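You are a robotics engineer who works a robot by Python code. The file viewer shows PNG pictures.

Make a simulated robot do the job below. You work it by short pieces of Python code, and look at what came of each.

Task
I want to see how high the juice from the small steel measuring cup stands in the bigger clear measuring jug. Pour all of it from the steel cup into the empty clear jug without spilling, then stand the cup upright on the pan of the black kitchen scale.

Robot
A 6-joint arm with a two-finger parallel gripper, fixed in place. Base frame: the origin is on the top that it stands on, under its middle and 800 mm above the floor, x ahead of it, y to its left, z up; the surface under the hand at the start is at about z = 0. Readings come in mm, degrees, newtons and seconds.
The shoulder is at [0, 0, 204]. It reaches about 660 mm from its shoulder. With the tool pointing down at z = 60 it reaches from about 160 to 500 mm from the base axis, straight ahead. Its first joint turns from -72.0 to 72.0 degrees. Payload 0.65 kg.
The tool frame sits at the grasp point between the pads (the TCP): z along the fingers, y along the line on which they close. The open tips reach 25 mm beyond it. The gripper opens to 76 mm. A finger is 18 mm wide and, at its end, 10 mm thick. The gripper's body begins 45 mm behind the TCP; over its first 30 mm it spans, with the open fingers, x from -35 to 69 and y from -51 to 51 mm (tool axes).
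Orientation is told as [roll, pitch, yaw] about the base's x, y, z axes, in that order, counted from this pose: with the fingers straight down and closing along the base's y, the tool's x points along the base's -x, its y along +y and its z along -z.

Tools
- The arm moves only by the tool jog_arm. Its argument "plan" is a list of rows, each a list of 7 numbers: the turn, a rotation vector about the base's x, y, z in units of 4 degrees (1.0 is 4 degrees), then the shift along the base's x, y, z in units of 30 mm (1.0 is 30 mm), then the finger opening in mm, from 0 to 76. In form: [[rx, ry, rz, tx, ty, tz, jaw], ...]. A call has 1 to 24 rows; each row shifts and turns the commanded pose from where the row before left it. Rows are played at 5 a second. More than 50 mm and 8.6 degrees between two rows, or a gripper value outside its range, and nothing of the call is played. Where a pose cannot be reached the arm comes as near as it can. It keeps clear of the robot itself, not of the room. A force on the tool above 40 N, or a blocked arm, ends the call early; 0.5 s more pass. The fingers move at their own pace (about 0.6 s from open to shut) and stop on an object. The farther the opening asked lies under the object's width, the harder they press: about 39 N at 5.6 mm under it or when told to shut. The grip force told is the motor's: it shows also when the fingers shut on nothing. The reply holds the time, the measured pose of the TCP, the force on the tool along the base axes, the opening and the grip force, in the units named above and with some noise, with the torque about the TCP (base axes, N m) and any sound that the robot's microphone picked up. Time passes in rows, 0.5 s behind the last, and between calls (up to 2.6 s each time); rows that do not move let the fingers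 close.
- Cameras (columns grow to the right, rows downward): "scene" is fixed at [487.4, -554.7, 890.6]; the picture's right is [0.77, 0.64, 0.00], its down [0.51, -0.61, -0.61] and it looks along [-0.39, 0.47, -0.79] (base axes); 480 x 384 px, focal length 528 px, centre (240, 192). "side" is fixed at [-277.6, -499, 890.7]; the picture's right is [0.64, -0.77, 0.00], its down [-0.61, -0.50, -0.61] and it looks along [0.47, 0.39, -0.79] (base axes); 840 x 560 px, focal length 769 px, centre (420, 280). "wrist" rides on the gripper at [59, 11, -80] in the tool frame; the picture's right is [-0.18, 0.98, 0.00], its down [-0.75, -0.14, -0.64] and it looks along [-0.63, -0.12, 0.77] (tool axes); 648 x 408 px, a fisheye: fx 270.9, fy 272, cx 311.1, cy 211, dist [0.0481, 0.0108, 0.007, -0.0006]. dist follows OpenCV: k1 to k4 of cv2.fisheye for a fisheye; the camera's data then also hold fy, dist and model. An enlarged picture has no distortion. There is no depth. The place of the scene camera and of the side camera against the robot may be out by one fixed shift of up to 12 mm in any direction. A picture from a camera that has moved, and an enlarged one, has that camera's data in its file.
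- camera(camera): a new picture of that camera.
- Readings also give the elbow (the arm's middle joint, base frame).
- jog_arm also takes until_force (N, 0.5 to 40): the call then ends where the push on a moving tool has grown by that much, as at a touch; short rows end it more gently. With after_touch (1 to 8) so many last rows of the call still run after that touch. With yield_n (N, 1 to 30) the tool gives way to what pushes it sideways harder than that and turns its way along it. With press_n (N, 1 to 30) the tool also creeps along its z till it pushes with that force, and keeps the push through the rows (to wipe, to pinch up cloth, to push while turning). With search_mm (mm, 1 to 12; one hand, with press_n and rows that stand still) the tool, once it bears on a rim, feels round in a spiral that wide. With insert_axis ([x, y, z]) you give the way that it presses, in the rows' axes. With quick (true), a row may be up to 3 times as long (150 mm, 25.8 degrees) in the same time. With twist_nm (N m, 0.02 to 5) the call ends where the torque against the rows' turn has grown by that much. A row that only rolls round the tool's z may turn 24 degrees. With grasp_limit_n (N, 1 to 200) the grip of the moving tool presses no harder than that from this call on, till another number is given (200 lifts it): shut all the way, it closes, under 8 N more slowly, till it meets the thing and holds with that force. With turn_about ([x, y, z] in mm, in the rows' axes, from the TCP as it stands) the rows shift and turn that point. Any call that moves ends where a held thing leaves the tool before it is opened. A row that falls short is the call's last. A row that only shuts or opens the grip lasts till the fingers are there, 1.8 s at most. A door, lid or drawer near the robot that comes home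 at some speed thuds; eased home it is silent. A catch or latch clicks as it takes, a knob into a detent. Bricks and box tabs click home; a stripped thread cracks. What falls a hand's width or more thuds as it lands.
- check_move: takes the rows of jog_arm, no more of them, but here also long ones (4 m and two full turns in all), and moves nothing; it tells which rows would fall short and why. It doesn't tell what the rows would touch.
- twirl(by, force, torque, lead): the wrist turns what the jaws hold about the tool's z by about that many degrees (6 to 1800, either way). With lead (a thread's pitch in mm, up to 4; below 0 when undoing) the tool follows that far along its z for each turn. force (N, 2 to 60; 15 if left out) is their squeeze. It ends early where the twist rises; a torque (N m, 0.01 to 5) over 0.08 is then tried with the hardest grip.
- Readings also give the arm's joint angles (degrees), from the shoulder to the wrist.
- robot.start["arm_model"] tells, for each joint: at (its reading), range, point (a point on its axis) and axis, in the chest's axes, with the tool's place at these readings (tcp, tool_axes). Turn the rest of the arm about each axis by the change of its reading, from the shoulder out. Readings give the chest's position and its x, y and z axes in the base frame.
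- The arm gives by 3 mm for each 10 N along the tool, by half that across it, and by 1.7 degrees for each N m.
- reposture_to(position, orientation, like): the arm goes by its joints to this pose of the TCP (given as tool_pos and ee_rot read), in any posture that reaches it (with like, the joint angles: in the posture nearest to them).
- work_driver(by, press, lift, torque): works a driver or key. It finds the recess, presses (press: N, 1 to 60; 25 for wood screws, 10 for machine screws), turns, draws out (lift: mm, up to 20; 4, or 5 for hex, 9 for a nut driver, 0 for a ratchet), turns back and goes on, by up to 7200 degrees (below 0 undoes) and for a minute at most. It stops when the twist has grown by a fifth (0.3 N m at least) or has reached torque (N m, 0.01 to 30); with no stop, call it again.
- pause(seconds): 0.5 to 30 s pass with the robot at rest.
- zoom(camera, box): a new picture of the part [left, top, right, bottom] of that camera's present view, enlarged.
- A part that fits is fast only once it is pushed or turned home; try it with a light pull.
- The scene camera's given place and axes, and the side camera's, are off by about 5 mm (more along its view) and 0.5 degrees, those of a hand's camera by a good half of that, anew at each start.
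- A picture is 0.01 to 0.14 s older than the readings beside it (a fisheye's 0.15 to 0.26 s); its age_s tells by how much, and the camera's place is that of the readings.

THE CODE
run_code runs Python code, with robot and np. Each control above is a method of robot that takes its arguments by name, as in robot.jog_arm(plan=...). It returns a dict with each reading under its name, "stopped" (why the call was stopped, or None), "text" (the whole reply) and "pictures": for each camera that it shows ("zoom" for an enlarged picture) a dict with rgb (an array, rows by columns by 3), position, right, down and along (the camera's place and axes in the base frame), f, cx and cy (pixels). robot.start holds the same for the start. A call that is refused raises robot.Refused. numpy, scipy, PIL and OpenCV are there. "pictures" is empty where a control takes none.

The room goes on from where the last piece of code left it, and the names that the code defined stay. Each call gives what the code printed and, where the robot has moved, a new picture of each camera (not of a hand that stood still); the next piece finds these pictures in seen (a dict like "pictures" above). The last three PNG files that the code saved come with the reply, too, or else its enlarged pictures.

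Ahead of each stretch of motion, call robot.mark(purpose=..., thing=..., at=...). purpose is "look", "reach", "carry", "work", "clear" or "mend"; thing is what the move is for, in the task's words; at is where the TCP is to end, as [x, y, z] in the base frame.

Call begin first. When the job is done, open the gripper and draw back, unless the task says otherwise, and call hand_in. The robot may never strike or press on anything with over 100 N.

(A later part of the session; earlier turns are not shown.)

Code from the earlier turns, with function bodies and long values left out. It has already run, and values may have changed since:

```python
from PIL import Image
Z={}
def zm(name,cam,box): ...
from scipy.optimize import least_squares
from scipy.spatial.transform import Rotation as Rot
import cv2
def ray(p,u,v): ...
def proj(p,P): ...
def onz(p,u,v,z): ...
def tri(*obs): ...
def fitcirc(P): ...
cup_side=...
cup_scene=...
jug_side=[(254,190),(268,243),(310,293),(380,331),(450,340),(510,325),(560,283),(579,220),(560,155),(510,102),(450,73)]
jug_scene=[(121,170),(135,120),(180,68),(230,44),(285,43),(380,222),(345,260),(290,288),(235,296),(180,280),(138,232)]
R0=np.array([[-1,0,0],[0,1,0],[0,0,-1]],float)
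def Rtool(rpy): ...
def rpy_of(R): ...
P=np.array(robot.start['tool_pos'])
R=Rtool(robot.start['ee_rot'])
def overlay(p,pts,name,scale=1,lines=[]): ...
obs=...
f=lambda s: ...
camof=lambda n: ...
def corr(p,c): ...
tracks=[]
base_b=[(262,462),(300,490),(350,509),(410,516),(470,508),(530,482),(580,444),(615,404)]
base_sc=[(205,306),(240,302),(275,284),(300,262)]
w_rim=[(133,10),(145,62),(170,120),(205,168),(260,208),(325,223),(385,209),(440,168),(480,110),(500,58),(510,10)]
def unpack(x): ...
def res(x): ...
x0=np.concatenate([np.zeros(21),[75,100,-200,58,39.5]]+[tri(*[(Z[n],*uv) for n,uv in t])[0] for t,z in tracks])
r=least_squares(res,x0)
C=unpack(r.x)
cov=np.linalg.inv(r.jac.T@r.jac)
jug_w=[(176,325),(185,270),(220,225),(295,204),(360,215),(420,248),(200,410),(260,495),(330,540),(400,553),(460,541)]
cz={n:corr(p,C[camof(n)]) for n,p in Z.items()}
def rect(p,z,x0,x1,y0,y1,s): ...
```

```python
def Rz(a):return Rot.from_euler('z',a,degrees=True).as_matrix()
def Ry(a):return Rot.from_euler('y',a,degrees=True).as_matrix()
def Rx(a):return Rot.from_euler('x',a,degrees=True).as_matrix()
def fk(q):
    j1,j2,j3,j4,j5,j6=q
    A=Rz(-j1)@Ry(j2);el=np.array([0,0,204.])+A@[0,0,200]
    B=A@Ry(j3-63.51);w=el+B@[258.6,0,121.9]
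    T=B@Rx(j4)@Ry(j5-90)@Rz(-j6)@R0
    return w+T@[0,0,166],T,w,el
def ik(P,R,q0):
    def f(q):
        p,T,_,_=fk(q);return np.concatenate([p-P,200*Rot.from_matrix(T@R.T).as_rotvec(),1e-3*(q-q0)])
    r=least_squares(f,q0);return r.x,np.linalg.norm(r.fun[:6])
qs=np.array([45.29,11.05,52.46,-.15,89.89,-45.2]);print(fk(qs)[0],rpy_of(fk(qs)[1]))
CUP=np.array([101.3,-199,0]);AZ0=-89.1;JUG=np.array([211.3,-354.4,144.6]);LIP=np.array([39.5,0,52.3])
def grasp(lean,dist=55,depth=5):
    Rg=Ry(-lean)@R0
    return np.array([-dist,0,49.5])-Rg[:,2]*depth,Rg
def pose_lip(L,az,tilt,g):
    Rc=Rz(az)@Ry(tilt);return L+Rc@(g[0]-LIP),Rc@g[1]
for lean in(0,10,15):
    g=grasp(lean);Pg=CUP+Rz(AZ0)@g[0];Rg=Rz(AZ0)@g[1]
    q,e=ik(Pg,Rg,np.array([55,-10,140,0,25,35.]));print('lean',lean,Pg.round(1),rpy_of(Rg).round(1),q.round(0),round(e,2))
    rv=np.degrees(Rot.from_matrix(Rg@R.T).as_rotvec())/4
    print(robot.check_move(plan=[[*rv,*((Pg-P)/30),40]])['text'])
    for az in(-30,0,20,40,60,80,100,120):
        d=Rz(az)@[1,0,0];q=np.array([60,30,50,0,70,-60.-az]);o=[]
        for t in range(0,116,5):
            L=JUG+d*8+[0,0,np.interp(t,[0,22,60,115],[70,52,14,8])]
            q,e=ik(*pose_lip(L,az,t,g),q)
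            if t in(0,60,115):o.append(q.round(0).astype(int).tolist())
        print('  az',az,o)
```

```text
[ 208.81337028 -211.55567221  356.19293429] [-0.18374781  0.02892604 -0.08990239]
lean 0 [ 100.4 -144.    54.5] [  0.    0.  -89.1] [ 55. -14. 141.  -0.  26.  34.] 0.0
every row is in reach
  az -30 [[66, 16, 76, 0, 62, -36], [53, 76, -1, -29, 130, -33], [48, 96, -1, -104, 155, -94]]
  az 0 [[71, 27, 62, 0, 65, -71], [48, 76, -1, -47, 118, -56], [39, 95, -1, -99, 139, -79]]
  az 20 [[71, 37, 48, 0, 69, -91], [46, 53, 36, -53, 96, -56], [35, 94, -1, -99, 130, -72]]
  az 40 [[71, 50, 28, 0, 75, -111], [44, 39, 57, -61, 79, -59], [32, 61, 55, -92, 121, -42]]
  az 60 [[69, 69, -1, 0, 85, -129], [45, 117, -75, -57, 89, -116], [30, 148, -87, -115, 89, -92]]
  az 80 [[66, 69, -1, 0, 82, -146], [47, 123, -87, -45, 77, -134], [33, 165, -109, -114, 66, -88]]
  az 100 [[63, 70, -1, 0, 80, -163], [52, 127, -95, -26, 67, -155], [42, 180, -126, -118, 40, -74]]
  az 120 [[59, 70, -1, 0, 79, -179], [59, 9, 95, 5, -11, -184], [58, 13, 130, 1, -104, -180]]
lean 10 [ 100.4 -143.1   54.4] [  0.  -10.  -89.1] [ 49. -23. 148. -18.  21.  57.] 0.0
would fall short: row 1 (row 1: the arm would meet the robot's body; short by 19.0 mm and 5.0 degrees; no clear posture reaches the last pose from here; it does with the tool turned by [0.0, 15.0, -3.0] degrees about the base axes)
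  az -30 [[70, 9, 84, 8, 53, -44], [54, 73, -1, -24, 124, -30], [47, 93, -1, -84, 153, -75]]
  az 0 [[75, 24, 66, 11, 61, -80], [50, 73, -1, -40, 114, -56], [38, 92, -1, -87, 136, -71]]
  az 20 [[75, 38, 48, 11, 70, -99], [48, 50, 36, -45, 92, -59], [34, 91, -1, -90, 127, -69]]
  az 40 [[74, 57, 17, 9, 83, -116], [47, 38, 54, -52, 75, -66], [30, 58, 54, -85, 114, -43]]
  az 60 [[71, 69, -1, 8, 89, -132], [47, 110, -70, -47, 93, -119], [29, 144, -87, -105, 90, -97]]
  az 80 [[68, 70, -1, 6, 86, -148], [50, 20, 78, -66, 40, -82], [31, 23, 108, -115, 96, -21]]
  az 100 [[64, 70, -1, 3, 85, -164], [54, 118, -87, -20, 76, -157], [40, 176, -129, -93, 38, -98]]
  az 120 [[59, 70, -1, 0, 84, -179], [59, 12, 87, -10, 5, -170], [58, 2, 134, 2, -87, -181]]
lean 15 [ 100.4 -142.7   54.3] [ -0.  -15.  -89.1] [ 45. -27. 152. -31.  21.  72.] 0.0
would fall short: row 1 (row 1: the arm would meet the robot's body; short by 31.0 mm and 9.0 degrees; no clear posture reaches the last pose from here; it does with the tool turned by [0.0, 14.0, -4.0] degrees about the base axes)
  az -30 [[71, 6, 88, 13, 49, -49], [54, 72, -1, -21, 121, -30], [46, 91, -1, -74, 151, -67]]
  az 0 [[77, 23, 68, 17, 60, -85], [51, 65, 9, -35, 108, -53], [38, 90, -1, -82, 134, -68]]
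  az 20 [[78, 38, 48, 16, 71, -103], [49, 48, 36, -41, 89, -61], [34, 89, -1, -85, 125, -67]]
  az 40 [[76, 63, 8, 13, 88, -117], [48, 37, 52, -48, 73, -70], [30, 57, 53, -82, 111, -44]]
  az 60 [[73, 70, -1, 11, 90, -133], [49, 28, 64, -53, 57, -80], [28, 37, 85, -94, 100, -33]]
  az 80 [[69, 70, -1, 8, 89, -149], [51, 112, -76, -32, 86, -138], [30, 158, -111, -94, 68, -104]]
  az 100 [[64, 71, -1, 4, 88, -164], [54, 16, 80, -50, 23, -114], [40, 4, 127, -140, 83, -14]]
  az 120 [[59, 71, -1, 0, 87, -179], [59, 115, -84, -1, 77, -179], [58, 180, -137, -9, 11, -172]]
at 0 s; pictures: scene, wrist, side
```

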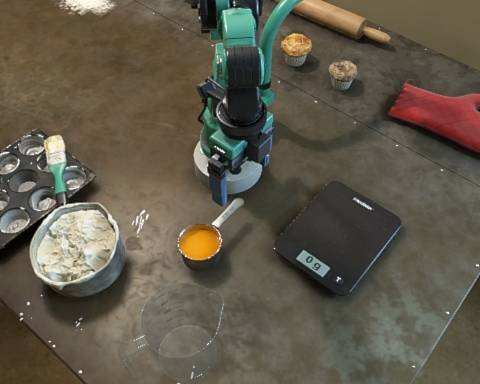

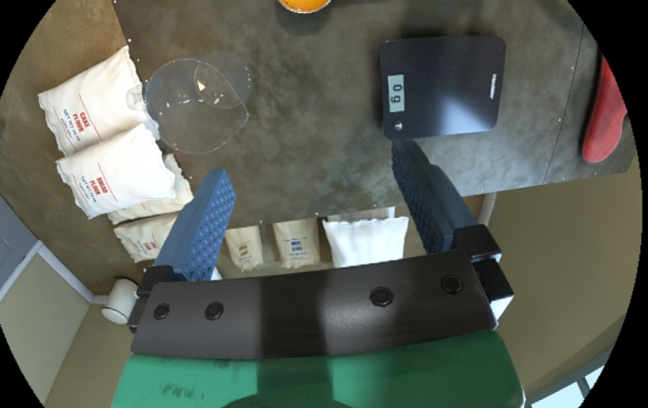

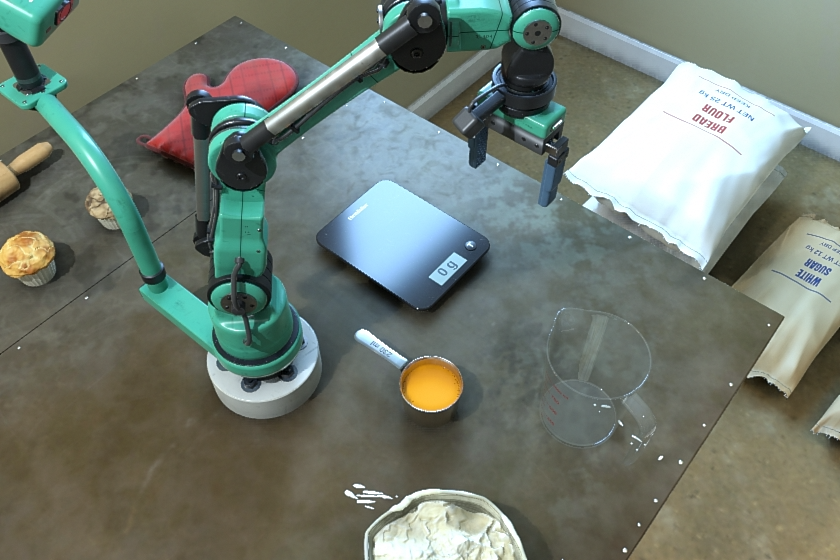

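```python
from scipy.spatial import cKDTree
def box(x0,x1,y0,y1,z0,z1,s=4):
    g=np.stack(np.meshgrid(*[np.linspace(a,b,max(2,int((b-a)/s)+1)) for a,b in((x0,x1),(y0,y1),(z0,z1))],indexing='ij'),-1)
    m=np.ones(g.shape[:3],bool);m[1:-1,1:-1,1:-1]=False
    return g[m]
def ring(r,z,n=72):
    a=np.linspace(0,2*np.pi,n);return np.stack([r*np.cos(a),r*np.sin(a),np.full(n,z)],1)
GRIP=np.vstack([box(-9,9,-23,23,-45,25),box(-18,18,-51,51,-80,-45),box(-37,-15,-16,16,-90,-45),box(42,76,-6,28,-102,-62)]+[ring(38,z) for z in range(-205,-79,6)])
CUPP=np.vstack([ring(36.5+3.2*z/52,z) for z in np.linspace(0,52.3,14)]+[ring(r,0) for r in range(2,36,4)]+[box(-125,-40,-10,10,47,52)])
sp=np.array([237.6,-288.7,144.5]);sa=np.arctan2(*(sp-JUG)[1::-1])
JP=[ring(60-(144.6-z)*.07,z,180)+[JUG[0],JUG[1],0] for z in np.linspace(0,145,40)]
for sg in(-1,1): JP.append(np.linspace(sp,JUG+60*np.array([np.cos(sa+sg*.6),np.sin(sa+sg*.6),0]),20))
JP.append((Rz(np.degrees(sa))@box(-105,-58,-12,12,20,140).T).T+[JUG[0],JUG[1],0])
JP=np.vstack(JP);JT=cKDTree(JP)
g=grasp(0)
def cup_pour(L,psi,phi,tilt):
    Rc=Rz(psi)@Ry(tilt)@Rz(-phi);return L-Rc@Rz(phi)@LIP,Rc
def tool_of(c,g):return c[0]+c[1]@g[0],c[1]@g[1]
def clear(c,g):
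    Pt,Rt=tool_of(c,g)
    return JT.query(c[0]+CUPP@c[1].T)[0].min(),JT.query(Pt+GRIP@Rt.T)[0].min()
def aik(P,R):
    w=P-R[:,2]*166;j1=-np.degrees(np.arctan2(w[1],w[0]));r=np.hypot(w[0],w[1]);z=w[2]-204;D=np.hypot(r,z);L2=np.hypot(258.6,121.9)
    ac=lambda c:np.degrees(np.arccos(np.clip(c,-1,1)))
    j2=90-np.degrees(np.arctan2(z,r))-ac((200**2+D*D-L2**2)/(400*D));j3=180-ac((200**2+L2**2-D*D)/(400*L2))-1.25
    B=Rz(-j1)@Ry(j2+j3-63.51);t=B.T@R[:,2];j5=ac(t[0]);j4=np.degrees(np.arctan2(t[1],-t[2]))
    M=(B@Rx(j4)@Ry(j5-90)).T@R@R0.T
    return np.array([j1,j2,j3,j4,j5,-np.degrees(np.arctan2(M[1,0],M[0,0]))])
for phi,p0,p1 in[(-90,150,150),(-80,152,152),(-70,160,145),(-60,170,145),(-50,180,145),(90,70,70),(70,70,70),(60,50,70)]:
    print(phi,p0,p1)
    for t in(0,20,35,50,65,80,95,110):
        psi=np.interp(t,[0,110],[p0,p1]);s=Rz(psi)@[1,0,0]
        for h in range(0,90,3):
            c=cup_pour(JUG+s*0+[0,0,h],psi,phi,t)
            if min(clear(c,g))>12 and (t>50 or h>=(60 if t==0 else 40 if t==20 else 15)):break
        print('   ',t,h,aik(*tool_of(c,g)).round(0))
```

```text
-90 150 150
    0 66 [50. 45. 37.  0. 72. 70.]
    20 54 [53. 25. 67. 11. 44. 60.]
    35 45 [56. 14. 84. 34. 27. 37.]
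    50 36 [ 60.   6.  99.  86.  22. -16.]
    65 27 [ 63.   3. 112. 123.  36. -55.]
    80 18 [ 66.   6. 120. 137.  58. -71.]
    95 30 [ 68.  10. 123. 142.  79. -78.]
    110 45 [ 68.  18. 123. 144. 100. -82.]
-80 152 152
    0 66 [50. 48. 32.  0. 73. 78.]
    20 54 [53. 27. 63. 12. 45. 68.]
    35 45 [56. 16. 81. 34. 29. 46.]
    50 36 [60.  7. 97. 81. 24. -2.]
    65 27 [ 64.   3. 109. 118.  37. -41.]
    80 18 [ 67.   5. 118. 133.  58. -58.]
    95 21 [ 69.  11. 122. 138.  80. -67.]
    110 33 [ 70.  19. 122. 140. 101. -72.]
-70 160 145
    0 66 [49. 48. 32.  0. 73. 81.]
    20 54 [53. 29. 61. 14. 48. 72.]
    35 45 [57. 17. 78. 35. 32. 52.]
    50 36 [60.  9. 94. 77. 26. 11.]
    65 27 [ 63.   4. 107. 117.  35. -28.]
    80 18 [ 66.   3. 118. 137.  55. -48.]
    95 9 [ 66.  10. 124. 146.  79. -59.]
    110 21 [ 66.  18. 125. 151. 101. -64.]
-60 170 145
    0 66 [48. 46. 35.  0. 72. 82.]
    20 54 [54. 30. 59. 16. 50. 72.]
    35 45 [58. 19. 75. 37. 37. 54.]
    50 36 [62. 11. 90. 73. 31. 21.]
    65 27 [ 65.   5. 104. 108.  38. -13.]
    80 18 [ 68.   4. 116. 130.  55. -34.]
    95 3 [ 68.  11. 123. 143.  79. -48.]
    110 0 [ 67.  22. 124. 149. 103. -56.]
-50 180 145
    0 66 [47. 44. 38.  0. 71. 83.]
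    20 54 [54. 31. 57. 18. 54. 73.]
    35 45 [59. 21. 71. 39. 43. 57.]
    50 36 [64. 13. 86. 69. 37. 31.]
    65 27 [ 67.   7. 101. 101.  42.   1.]
    80 18 [ 70.   5. 113. 124.  56. -20.]
    95 3 [ 70.  10. 122. 139.  78. -36.]
    110 0 [ 68.  20. 124. 148. 102. -45.]
90 70 70
    0 66 [ 69.  35.  52.   0.  67. -49.]
    20 54 [ 62.  21.  72. -20.  49. -31.]
    35 45 [ 57.  14.  85. -44.  41.  -6.]
    50 36 [ 51.  10.  96. -72.  44.  23.]
    65 27 [ 45.  10. 104. -92.  55.  46.]
    80 18 [  41.   15.  110. -104.   71.   61.]
    95 30 [  39.   20.  111. -109.   88.   69.]
    110 45 [  39.   27.  111. -113.  104.   74.]
70 70 70
    0 66 [ 70.  41.  43.   0.  70. -70.]
    20 54 [ 64.  26.  65. -19.  51. -54.]
    35 45 [ 58.  17.  79. -42.  42. -31.]
    50 36 [ 52.  11.  91. -69.  44.  -2.]
    65 27 [ 46.  10. 101. -90.  54.  21.]
    80 18 [  41.   13.  107. -103.   70.   37.]
    95 9 [  38.   21.  110. -109.   88.   49.]
    110 21 [  37.   28.  110. -112.  105.   55.]
60 50 70
    0 66 [ 71.  34.  53.   0.  67. -61.]
    20 54 [ 63.  25.  64. -22.  56. -46.]
    35 45 [ 56.  20.  74. -42.  53. -29.]
    50 36 [ 50.  16.  84. -63.  54.  -9.]
    65 27 [ 44.  14.  94. -82.  62.   9.]
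    80 18 [ 40.  16. 102. -96.  74.  24.]
    95 3 [  37.   23.  107. -105.   89.   37.]
    110 0 [  36.   32.  108. -110.  106.   47.]
at 0 s; pictures: none, as the robot has not moved
```

```python
cmd=[P.copy(),R.copy()]
mj=lambda t:t**3*(10-15*t+6*t*t)
def rows_of(poses,start=None):
    p,r=start or cmd;out=[]
    for P1,R1,j in poses:
        out.append([float(v) for v in(*np.degrees(Rot.from_matrix(R1@r.T).as_rotvec())/4,*((P1-p)/30),j)]);p,r=P1,R1
    return out
def play(poses,**kw):
    global last
    last=robot.jog_arm(plan=rows_of(poses),**kw)
    if last['stopped']: cmd[:]=[np.array(last['tool_pos']),Rtool(last['ee_rot'])]
    else: cmd[:]=[np.array(poses[-1][0]),poses[-1][1]]
    print(last['text']);print('stopped',last['stopped'],'cmd',cmd[0].round(1),rpy_of(cmd[1]).round(1))
    return last
def slerp(A,B,t):return Rot.from_rotvec(t*Rot.from_matrix(B@A.T).as_rotvec()).as_matrix()@A
def bez(pts,t):
    pts=[np.array(p,float) for p in pts]
    while len(pts)>1: pts=[a+(b-a)*t for a,b in zip(pts,pts[1:])]
    return pts[0]
Pg=CUP+Rz(AZ0)@g[0];Rg=Rz(AZ0)@g[1]
pre=Pg+[0,0,45]
n=14
poses=[(bez([P,[150,-175,290],pre+[4,-4,80],pre],mj(i/n)),slerp(R,Rg,mj(min(1,i/(n-2)))),76-36*mj(i/n)) for i in range(1,n+1)]
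ck=robot.check_move(plan=rows_of(poses))['text'];print(ck)
if 'every row' in ck:
    robot.mark(purpose='reach',thing='steel measuring cup',at=Pg.tolist())
    play(poses)
```

```text
every row is in reach
Traceback (most recent call last):
  File "code11", line 28, in <module>
    play(poses)
    ~~~~^^^^^^^
  File "code11", line 11, in play
    last=robot.jog_arm(plan=rows_of(poses),**kw)
Refused: row 4 steps farther than a row can; nothing moved
at 0 s; pictures: scene, wrist, side
```

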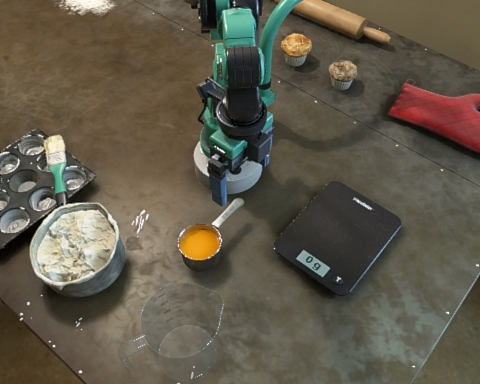

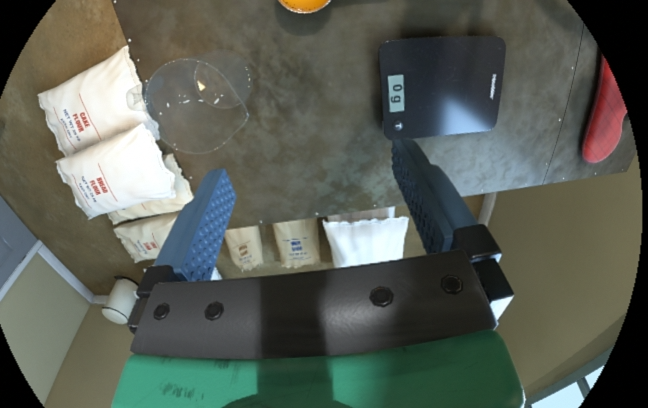

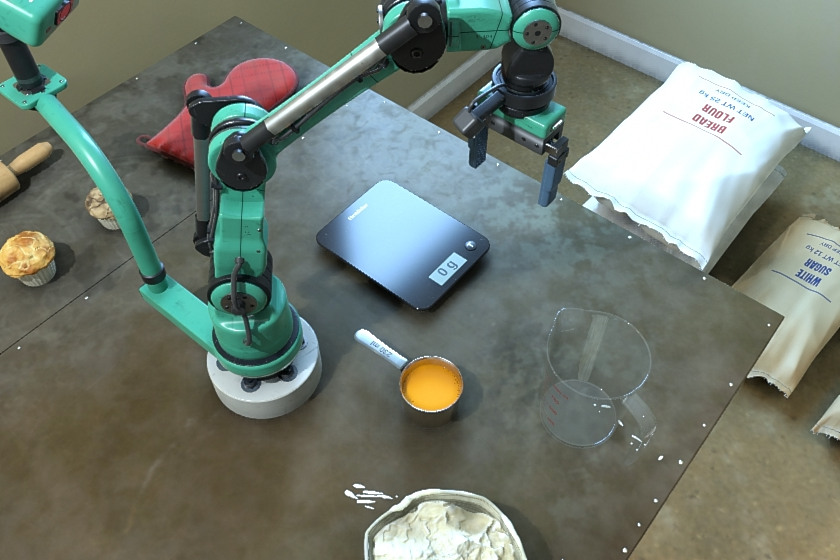

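```python
def ease(t,a=.25):
    ts=np.linspace(0,1,401);v=np.sin(np.pi/2*np.clip(np.minimum(ts,1-ts)/a,0,1))**2
    s=np.concatenate([[0],np.cumsum((v[1:]+v[:-1])/2)]);return float(np.interp(t,ts,s/s[-1]))
def steps(poses,start=None):
    a=np.array(rows_of(poses,start));return (np.linalg.norm(a[:,:3],axis=1).max()*4).round(1),(np.linalg.norm(a[:,3:6],axis=1).max()*30).round(1)
n=15
poses=[(bez([P,[160,-182,285],pre+[4,-4,90],pre],ease(i/n)),slerp(R,Rg,ease(i/n)),76-36*ease(i/n)) for i in range(1,n+1)]
ck=robot.check_move(plan=rows_of(poses))['text'];print(ck,steps(poses))
if 'every row' in ck:
    robot.mark(purpose='reach',thing='steel measuring cup',at=Pg.tolist())
    play(poses);print(aik(*cmd).round(1))
```

```text
every row is in reach (np.float64(7.9), np.float64(26.9))
time_s: 3.4
tool_pos: [100.8, -144.1, 99.2]
ee_rot: [-0.1, 0.0, -89.3]
force: [1.0, 0.6, 0.0]
wrist_torque: [-0.02, 0.01, 0.0]
grip_width: 40.8
finger_force: 0.1
joint angles: [55.0, -24.7, 0.0, 126.9, -0.1, 90.1, 34.2]
elbow: [-49.4, 67.9, 386.5]
joints allow a turn about the tool's z of: [130.0, -200.0]
chest position: [0.1, -0.1, 202.8]
chest axes: [[1.0, 0.0, 0.0], [0.0, 1.0, 0.0], [0.0, 0.0, 1.0]]
stopped None cmd [ 100.4 -144.    99.5] [  0.    0.  -89.1]
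[ 55.1 -24.8 138.4  -0.   39.9  34. ]
at 3 s; pictures: scene, wrist, side
```

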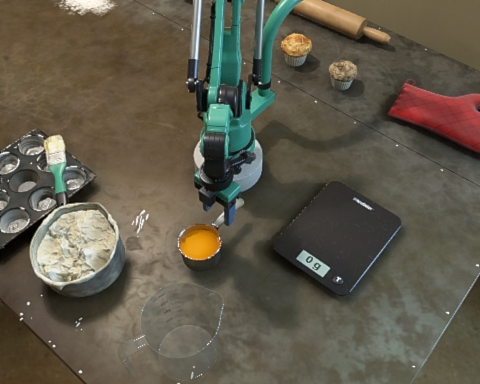

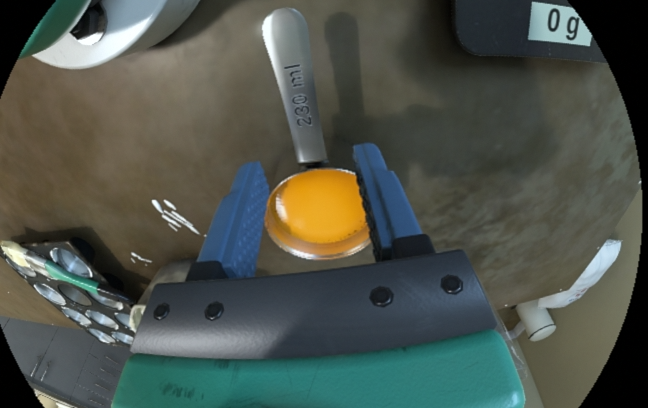

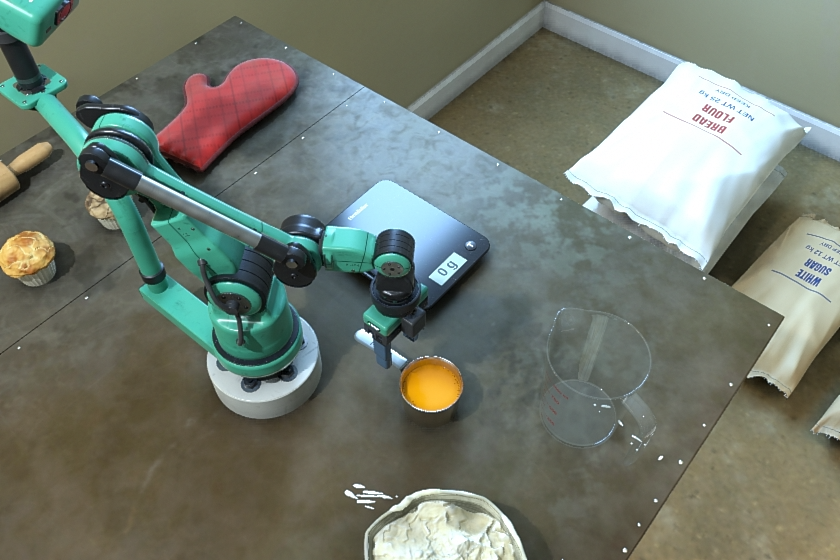

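```python
W1=seen['wrist']
zm('w_h','wrist',[200,0,420,270])
p=Z['w_h']
for nm,pp in(('raw',W1),):
    print([onz(pp,u,v,50.5).round(1) for u,v in[(284,8),(262,30),(307,25),(298,163),(327,161),(300,100)]])
    print(fitcirc([onz(pp,u,v,52.3) for u,v in[(264,215),(275,186),(300,170),(330,167),(272,240),(295,256),(325,260),(355,252)]]))
Image.fromarray(rect(p,51.5,55,145,-245,-65,5)).save('rect.png')
overlay(p,[],'o1.png',1,[ring(39.7,52.3)+CUP,[CUP+Rz(AZ0)@np.array(v) for v in[(-45,8,50.5),(-45,-8,50.5),(-125,-8,50.5),(-125,8,50.5),(-45,8,50.5)]]])
def aik(P,R):
    w=P-R[:,2]*166;j1=-np.degrees(np.arctan2(w[1],w[0]));r=np.hypot(w[0],w[1])-100;z=w[2]-204;D=np.hypot(r,z)
    ac=lambda c:np.degrees(np.arccos(np.clip(c,-1,1)))
    m=90-np.degrees(np.arctan2(z,r));h=ac(D/400)
    B=Rz(-j1);t=B.T@R[:,2];j5=ac(t[0]);j4=np.degrees(np.arctan2(t[1],-t[2]))
    M=(B@Rx(j4)@Ry(j5-90)).T@R@R0.T
    return np.array([j1,m-h,m+h,j4,j5,-np.degrees(np.arctan2(M[1,0],M[0,0]))])
print(aik(*cmd).round(1))
for phi,p0,p1 in[(90,50,50),(70,50,50),(60,45,45),(50,45,45),(40,45,45),(0,10,45)]:
    print(phi,p0,p1)
    for t in(0,20,35,50,65,80,95,110,120):
        psi=np.interp(t,[0,110],[p0,p1]);s=Rz(psi)@[1,0,0]
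        for h in range(0,90,3):
            c=cup_pour(JUG+s*np.interp(t,[0,20,90],[15,0,8])+[0,0,h],psi,phi,t)
            if min(clear(c,g))>12 and (t>50 or h>=(60 if t==0 else 40 if t==20 else 15)):break
        print('   ',t,h,aik(*tool_of(c,g)).round(0))
```

```text
w_h (648, 648, 3) {'position': array([112.1, -83.8, 179.4]), 'right': array([ 0.985 , -0.1722, -0.0025]), 'down': array([-0.1303, -0.7547,  0.6429]), 'along': array([-0.1126, -0.6331, -0.7659]), 'f': 530.5, 'cx': 326.9, 'cy': 525.3, 'age_s': 0.234}
[array([101.1, -78.2,  50.5]), array([ 89.7, -85.5,  50.5]), array([109.4, -87.3,  50.5]), array([  92. , -155.6,   50.5]), array([ 107.7, -157. ,   50.5]), array([  99.8, -121.2,   50.5])]
(array([  99.9, -197.8,   38.8]), np.float64(1.12))
[ 55.1 -25.  126.8  -0.   90.   34. ]
90 50 50
    0 66 [ 66.  21.  93.   0.  90. -26.]
    20 54 [ 59.  16.  97. -19.  84. -18.]
    35 45 [ 52.  14. 104. -34.  83. -10.]
    50 33 [ 45.  15. 114. -50.  86.  -3.]
    65 24 [ 39.  21. 125. -65.  91.   0.]
    80 15 [ 35.  31. 138. -80.  95.   1.]
    95 30 [ 33.  38. 145. -95.  97.  -1.]
    110 42 [  33.   46.  152. -110.   97.   -3.]
    120 54 [  34.   51.  156. -120.   96.   -3.]
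70 50 50
    0 66 [ 68.  24.  92.   0.  90. -48.]
    20 54 [ 61.  19.  95. -19.  83. -40.]
    35 45 [ 54.  15. 100. -34.  82. -32.]
    50 33 [ 47.  15. 109. -50.  85. -24.]
    65 24 [ 40.  19. 120. -65.  90. -20.]
    80 9 [ 35.  29. 134. -80.  94. -19.]
    95 0 [ 32.  41. 147. -95.  98. -21.]
    110 3 [  32.   52.  155. -110.   98.  -23.]
    120 15 [  32.   57.  159. -120.   97.  -24.]
60 45 45
    0 66 [ 68.  25.  92.   0.  90. -53.]
    20 54 [ 62.  20.  94. -19.  84. -46.]
    35 45 [ 54.  17.  98. -35.  85. -38.]
    50 33 [ 47.  18. 107. -50.  89. -31.]
    65 24 [ 40.  22. 116. -65.  94. -28.]
    80 9 [ 35.  31. 129. -80.  99. -28.]
    95 0 [ 32.  42. 141. -95. 103. -31.]
    110 0 [  31.   54.  149. -111.  103.  -35.]
    120 9 [  31.   59.  153. -121.  102.  -37.]
50 45 45
    0 66 [ 69.  28.  91.   0.  90. -64.]
    20 54 [ 63.  22.  92. -19.  84. -57.]
    35 45 [ 55.  19.  97. -35.  84. -48.]
    50 33 [ 48.  19. 105. -50.  88. -42.]
    65 24 [ 41.  22. 114. -65.  94. -38.]
    80 9 [ 36.  31. 127. -80.  99. -38.]
    95 0 [ 32.  42. 138. -95. 103. -41.]
    110 0 [  31.   53.  147. -111.  103.  -45.]
    120 3 [  31.   60.  151. -121.  102.  -47.]
40 45 45
    0 66 [ 70.  30.  89.   0.  90. -75.]
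    20 54 [ 63.  25.  90. -19.  84. -67.]
    35 45 [ 56.  21.  95. -35.  84. -59.]
    50 33 [ 48.  20. 102. -50.  87. -52.]
    65 24 [ 42.  23. 112. -65.  93. -49.]
    80 9 [ 36.  31. 124. -80.  99. -48.]
    95 0 [ 32.  42. 135. -95. 103. -51.]
    110 0 [  31.   53.  144. -111.  103.  -55.]
    120 0 [  31.   60.  149. -121.  102.  -57.]
0 10 45
    0 66 [ 70.  27.  91.   0.  90. -80.]
    20 54 [ 63.  32.  85. -20.  93. -80.]
    35 45 [ 56.  36.  86. -34.  97. -80.]
    50 33 [ 50.  39.  91. -49. 101. -81.]
    65 24 [ 43.  41.  98. -64. 104. -83.]
    80 9 [ 38.  45. 110. -80. 106. -87.]
    95 0 [ 34.  51. 122. -95. 106. -91.]
    110 0 [  31.   57.  134. -111.  103.  -95.]
    120 0 [  31.   64.  138. -121.  102.  -97.]
at 3 s; pictures: w_h.png, rect.png, o1.png
```

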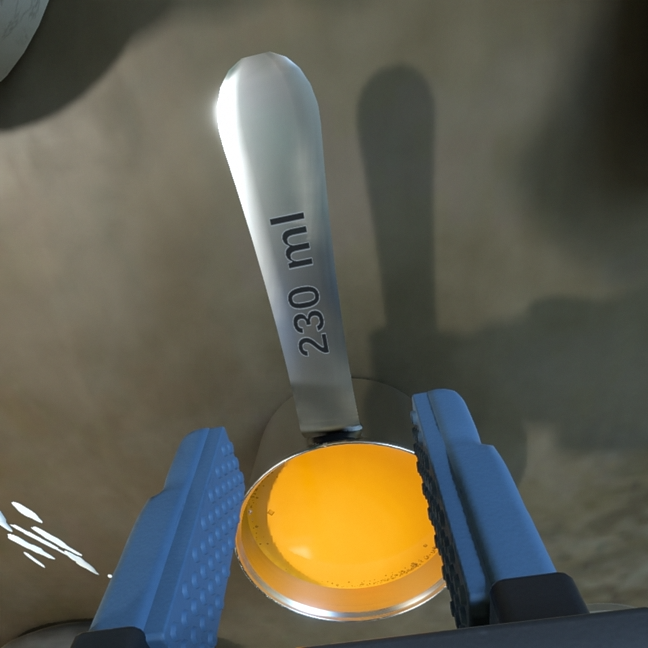

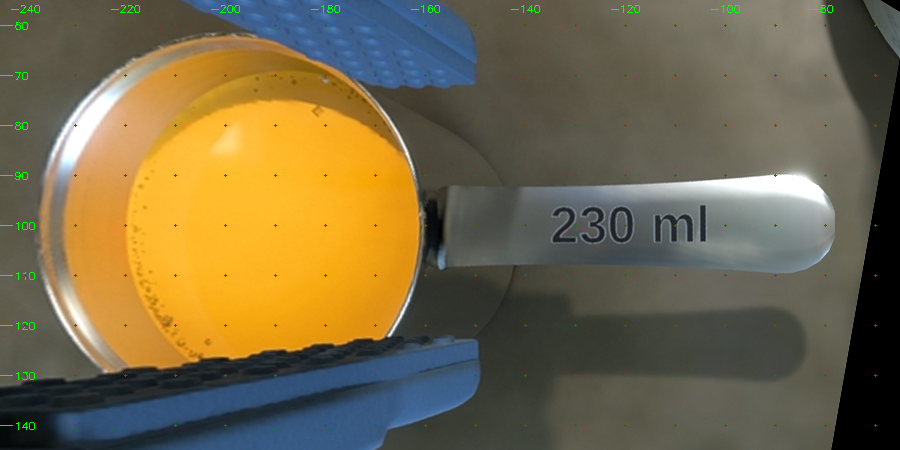

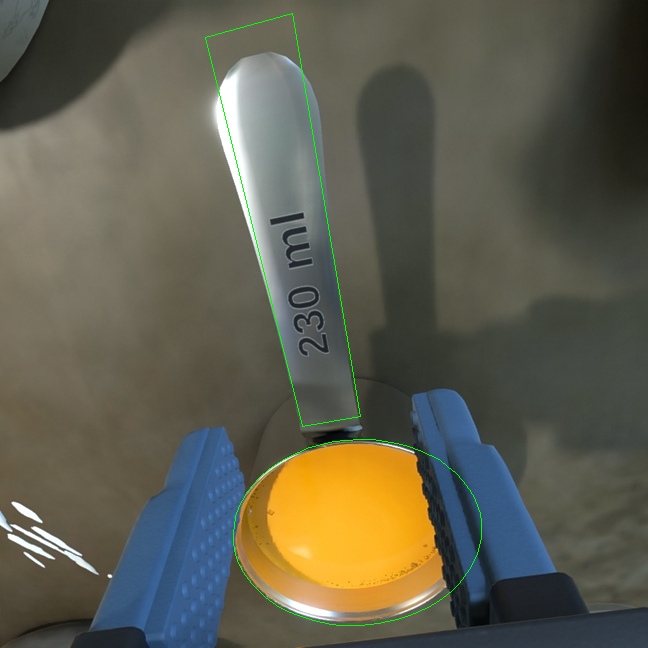

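```python
Pg=np.array([100.0,-145,53.]);Rg=Rz(-89.2)@R0
P0,R_0=cmd[0].copy(),cmd[1].copy();n=6
poses=[(P0+(Pg-P0)*ease(i/n,.4),slerp(R_0,Rg,i/n),40-12*i/n) for i in range(1,n+1)]+[(Pg,Rg,j) for j in(21,15,0,0,0)]
ck=robot.check_move(plan=rows_of(poses))['text'];print(ck,steps(poses))
if 'every row' in ck:
    robot.mark(purpose='reach',thing='steel measuring cup',at=Pg.tolist())
    play(poses)
    zm('g_side','side',[340,310,490,440]);zm('g_scene','scene',[160,185,260,285]);zm('w_g','wrist',[180,30,460,330])
```

```text
every row is in reach (np.float64(0.0), np.float64(12.8))
time_s: 6.6
tool_pos: [99.7, -145.1, 54.2]
ee_rot: [-0.1, 0.0, -89.2]
force: [0.7, 0.2, 0.3]
mean force: [0.15, 0.02, 0.36]
wrist_torque: [0.05, -0.03, 0.07]
grip_width: 16.4
finger_force: 35.1
joint angles: [55.4, -0.3, 0.0, 157.3, -0.1, 90.0, 33.8]
elbow: [0.9, 5.4, 405.1]
joints allow a turn about the tool's z of: [130.0, -200.0]
chest position: [0.1, -0.1, 202.8]
chest axes: [[1.0, 0.0, 0.0], [0.0, 1.0, 0.0], [0.0, 0.0, 1.0]]
stopped None cmd [ 100. -145.   53.] [  0.    0.  -89.2]
g_side (560, 840, 3) {'position': array([-277.6, -499. ,  890.7]), 'right': array([ 0.6379, -0.7701,  0.    ]), 'down': array([-0.6086, -0.5041, -0.6128]), 'along': array([ 0.4719,  0.3909, -0.7903]), 'f': 3313.9, 'cx': 441.5, 'cy': -129.2, 'age_s': 0.096}
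g_scene (384, 480, 3) {'position': array([ 487.4, -554.7,  890.6]), 'right': array([0.7681, 0.6404, 0.    ]), 'down': array([ 0.5088, -0.6103, -0.6072]), 'along': array([-0.3888,  0.4663, -0.7946]), 'f': 2025.7, 'cx': 355.2, 'cy': 26.9, 'age_s': 0.039}
w_g (648, 648, 3) {'position': array([110.4, -86.3, 134.3]), 'right': array([ 9.856e-01, -1.691e-01, -8.000e-04]), 'down': array([-0.1289, -0.7544,  0.6436]), 'along': array([-0.1094, -0.6342, -0.7653]), 'f': 479.7, 'cx': 300.5, 'cy': 403.8, 'age_s': 0.26}
at 7 s; pictures: scene, wrist, side, g_side.png, g_scene.png, w_g.png
```

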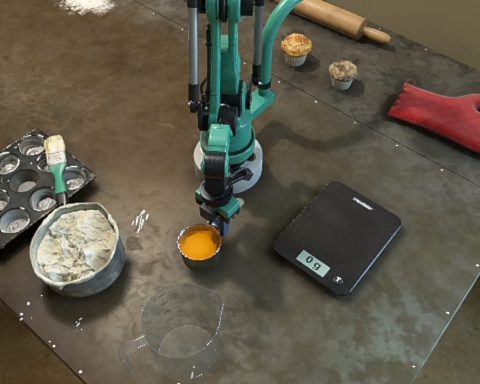

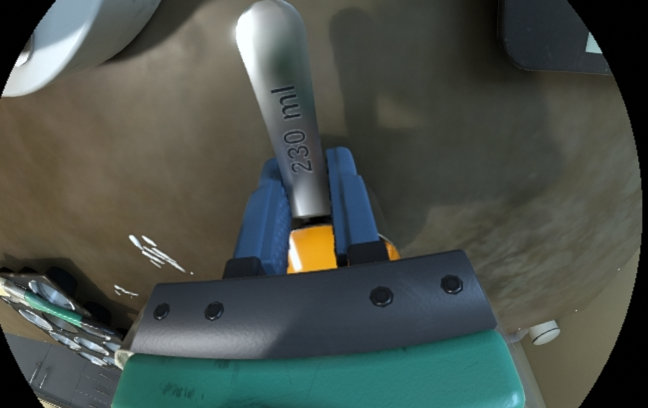

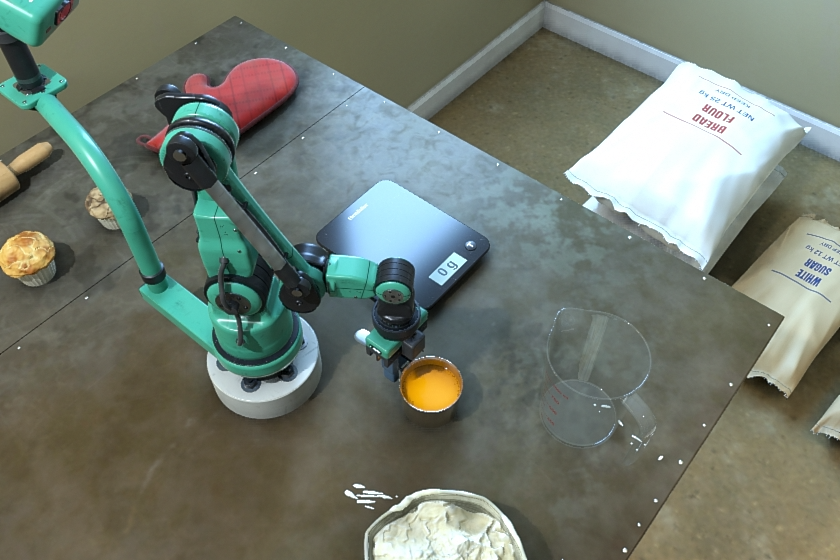

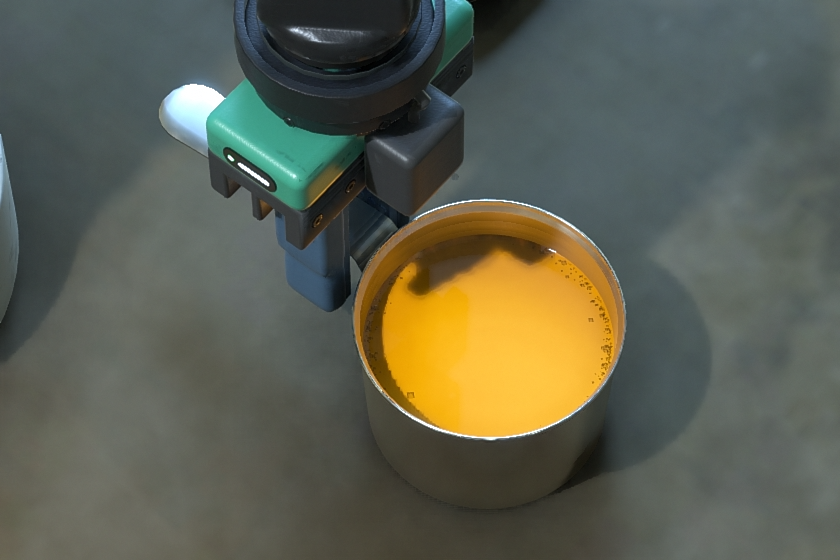

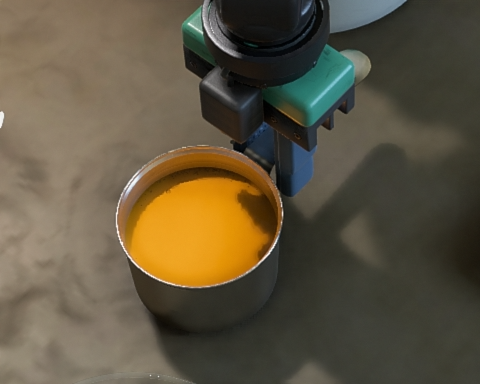

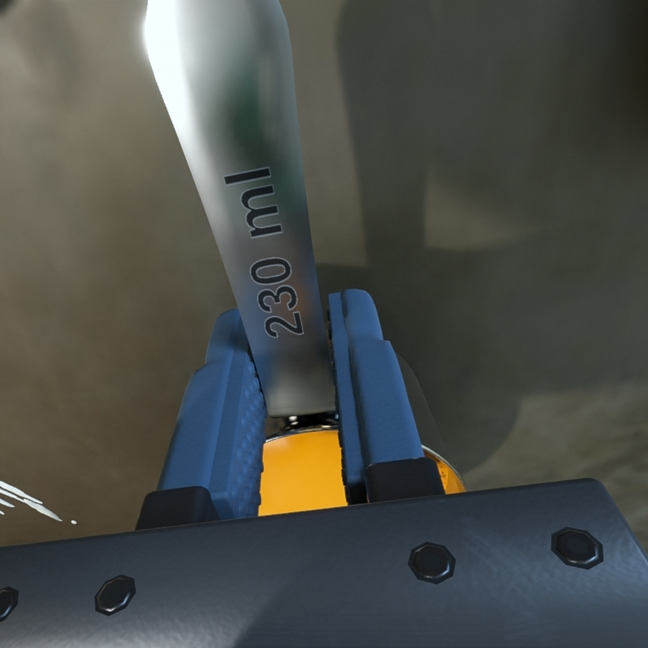

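```python
Pgm=np.array([99.9,-145.1,53.7])
g=(Rz(AZ0).T@(Pgm-np.array([101,-199,0])),Rz(AZ0).T@Rg)
P0=cmd[0].copy();n=5
robot.mark(purpose='carry',thing='steel measuring cup',at=[99.5,-146,67])
play([(P0+np.array([-.5,-1,14])*ease(i/n,.45),Rg,0) for i in range(1,n+1)]+[(P0+[-.5,-1,14],Rg,0)]*2)
zm('l_side','side',[340,310,490,440]);zm('l_scene','scene',[160,185,260,285]);zm('w_l','wrist',[180,30,460,330])
```

```text
time_s: 8.1
tool_pos: [98.8, -144.8, 67.6]
ee_rot: [-0.2, 0.2, -89.3]
force: [0.0, 0.4, -2.4]
mean force: [-0.09, -0.14, -2.32]
wrist_torque: [0.07, 0.02, 0.0]
grip_width: 16.4
finger_force: 35.4
joint angles: [55.7, -9.0, 0.0, 147.1, 0.0, 90.2, 33.5]
elbow: [-19.8, 26.5, 401.1]
joints allow a turn about the tool's z of: [130.0, -200.0]
chest position: [0.1, -0.1, 202.8]
chest axes: [[1.0, 0.0, 0.0], [0.0, 1.0, 0.0], [0.0, 0.0, 1.0]]
stopped None cmd [  99.5 -146.    67. ] [  0.    0.  -89.2]
l_side (560, 840, 3) {'position': array([-277.6, -499. ,  890.7]), 'right': array([ 0.6379, -0.7701,  0.    ]), 'down': array([-0.6086, -0.5041, -0.6128]), 'along': array([ 0.4719,  0.3909, -0.7903]), 'f': 3313.9, 'cx': 441.5, 'cy': -129.2, 'age_s': 0.054}
l_scene (384, 480, 3) {'position': array([ 487.4, -554.7,  890.6]), 'right': array([0.7681, 0.6404, 0.    ]), 'down': array([ 0.5088, -0.6103, -0.6072]), 'along': array([-0.3888,  0.4663, -0.7946]), 'f': 2025.7, 'cx': 355.2, 'cy': 26.9, 'age_s': 0.072}
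w_l (648, 648, 3) {'position': array([110. , -86.2, 147.1]), 'right': array([ 0.9851, -0.172 , -0.0034]), 'down': array([-0.1298, -0.7565,  0.641 ]), 'along': array([-0.1128, -0.631 , -0.7675]), 'f': 479.7, 'cx': 300.5, 'cy': 403.8, 'age_s': 0.251}
at 9 s; pictures: scene, wrist, side, l_side.png, l_scene.png, w_l.png
```

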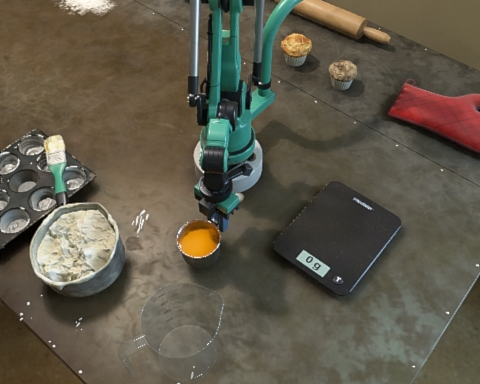

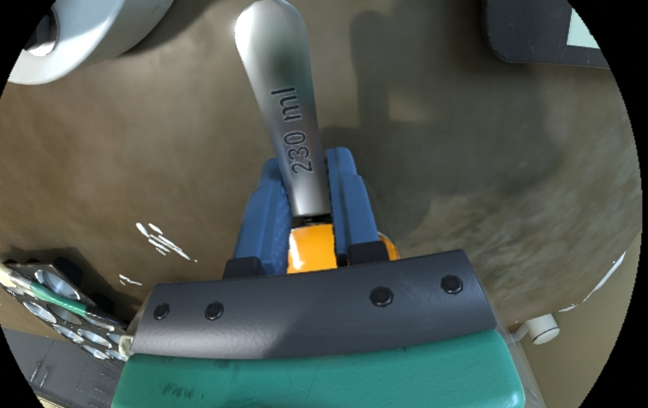

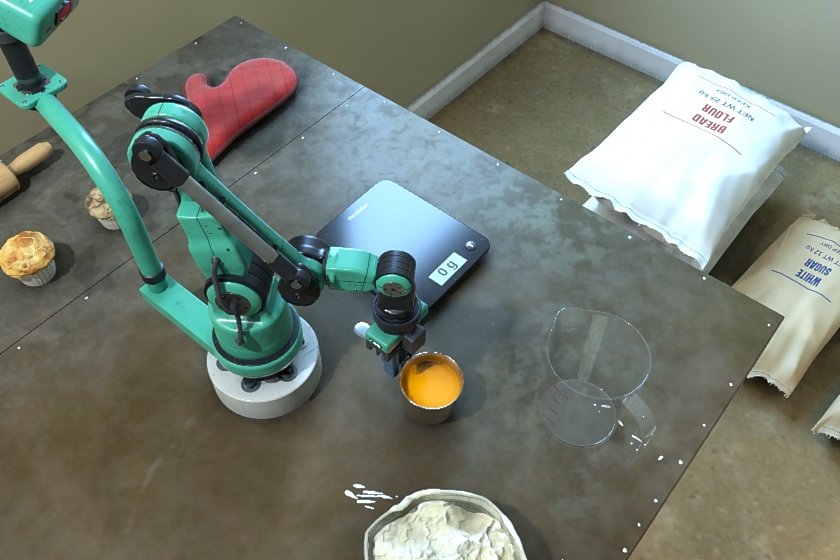

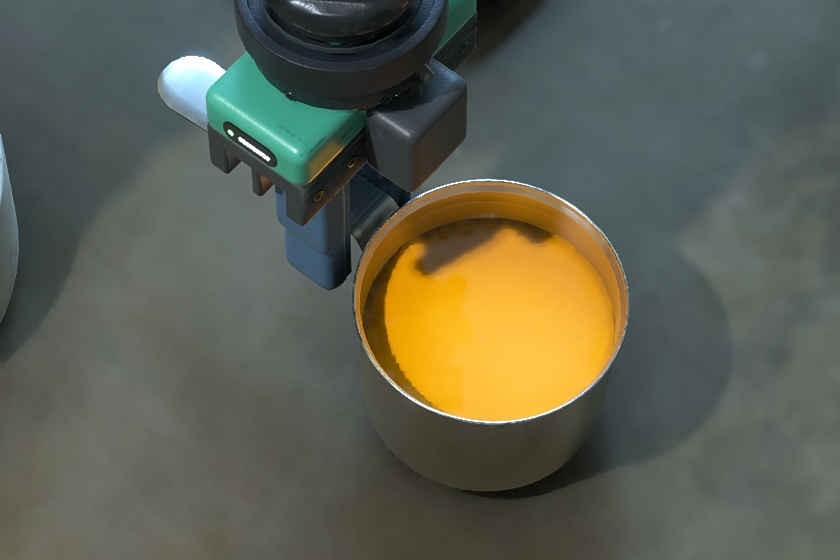

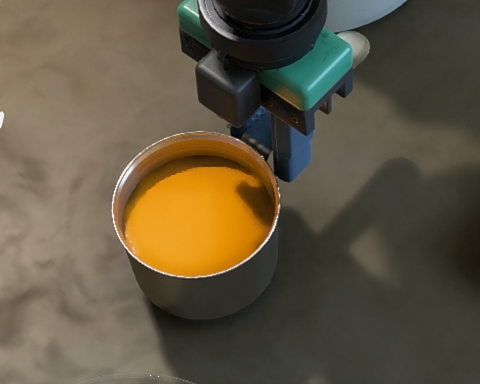

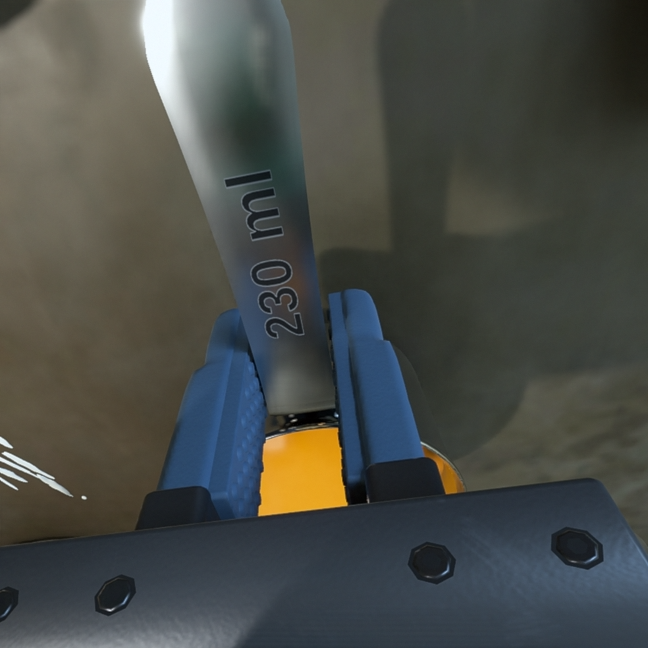

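```python
from scipy.ndimage import map_coordinates,gaussian_filter
def rim_pts(p,c,Rc,w=2.5):
    im=np.asarray(p['rgb']).astype(float)[...,2];im=gaussian_filter(im,.7);out=[]
    for a in np.linspace(-2.5,2.5,60):
        rr=np.linspace(39.3-w,39.3+w,61)
        uv=proj(p,c+np.stack([rr*np.cos(a),rr*np.sin(a),0*rr],1)@Rc.T)
        v=map_coordinates(im,[uv[:,1]-.5,uv[:,0]-.5],order=1);i=v.argmax()
        if 3<i<57 and v[i]>np.median(v)+30: out.append(uv[i])
    return out
def fit_rim(ps,c0,Rc0):
    x=np.r_[c0,0,0]
    for w in(4,2.5,1.5):
        Rc=Rc0@Rx(x[3])@Ry(x[4]);O=[(p,rim_pts(p,x[:3],Rc,w)) for p in ps]
        rs=[ray(p,*q) for p,L in O for q in L];o=np.array([r[0] for r in rs]);d=np.array([r[1] for r in rs])
        def f(x):
            n=(Rc0@Rx(x[3])@Ry(x[4]))[:,2];X=o+d*(((x[:3]-o)@n)/(d@n))[:,None]
            return np.linalg.norm(X-x[:3],axis=1)-39.3
        r=least_squares(f,x,loss='soft_l1',f_scale=.3);x=r.x
    return x.round(1),len(rs),r.fun.std().round(2)
cc=lambda n:corr(Z[n],C[camof(n)])
print('table',fit_rim([cc('g_side'),cc('g_scene')],CUP+[0,0,52.3],Rz(AZ0)))
print('lift',fit_rim([cc('l_side'),cc('l_scene')],CUP+[0,0,64],Rz(AZ0)))
zm('l2_side','side',[340,310,490,440]);zm('l2_scene','scene',[160,185,260,285]);zm('w_l2','wrist',[180,30,460,330])
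print('lift2',fit_rim([cc('l2_side'),cc('l2_scene')],CUP+[0,0,64],Rz(AZ0)))
def shift(a,b,box):
    l,t,r_,bt=box;A=cv2.cvtColor(np.asarray(Z[a]['rgb']).astype(np.uint8),cv2.COLOR_RGB2GRAY).astype(np.float32)[t:bt,l:r_];B=cv2.cvtColor(np.asarray(Z[b]['rgb']).astype(np.uint8),cv2.COLOR_RGB2GRAY).astype(np.float32)[t:bt,l:r_]
    return np.round(cv2.phaseCorrelate(A.copy(),B.copy(),cv2.createHanningWindow(A.shape[::-1],cv2.CV_32F))[0],2)
for b in('w_l','w_l2'):print(b,shift('w_g',b,(215,155,300,255)),shift('w_g',b,(270,400,334,460)))
```

```text
table (array([ 1.010e+02, -1.989e+02,  5.200e+01,  1.000e-01,  2.000e-01]), 98, np.float64(0.17))
lift (array([ 100.5, -199.8,   63.7,   -0.4,    2.7]), 98, np.float64(0.15))
l2_side (560, 840, 3) {'position': array([-277.6, -499. ,  890.7]), 'right': array([ 0.6379, -0.7701,  0.    ]), 'down': array([-0.6086, -0.5041, -0.6128]), 'along': array([ 0.4719,  0.3909, -0.7903]), 'f': 3313.9, 'cx': 441.5, 'cy': -129.2, 'age_s': 0.045}
l2_scene (384, 480, 3) {'position': array([ 487.4, -554.7,  890.6]), 'right': array([0.7681, 0.6404, 0.    ]), 'down': array([ 0.5088, -0.6103, -0.6072]), 'along': array([-0.3888,  0.4663, -0.7946]), 'f': 2025.7, 'cx': 355.2, 'cy': 26.9, 'age_s': 0.054}
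w_l2 (648, 648, 3) {'position': array([110. , -86.1, 147.1]), 'right': array([ 0.9851, -0.172 , -0.0033]), 'down': array([-0.1298, -0.7559,  0.6417]), 'along': array([-0.1128, -0.6317, -0.767 ]), 'f': 479.7, 'cx': 300.5, 'cy': 403.8, 'age_s': 0.242}
lift2 (array([ 100.7, -199.3,   56.6,   -0.9,    9.4]), 98, np.float64(0.17))
w_l [0.84 2.87] [-1.05 -2.14]
w_l2 [-1.38 13.3 ] [  2.55 -12.67]
at 11 s; pictures: l2_side.png, l2_scene.png, w_l2.png
```

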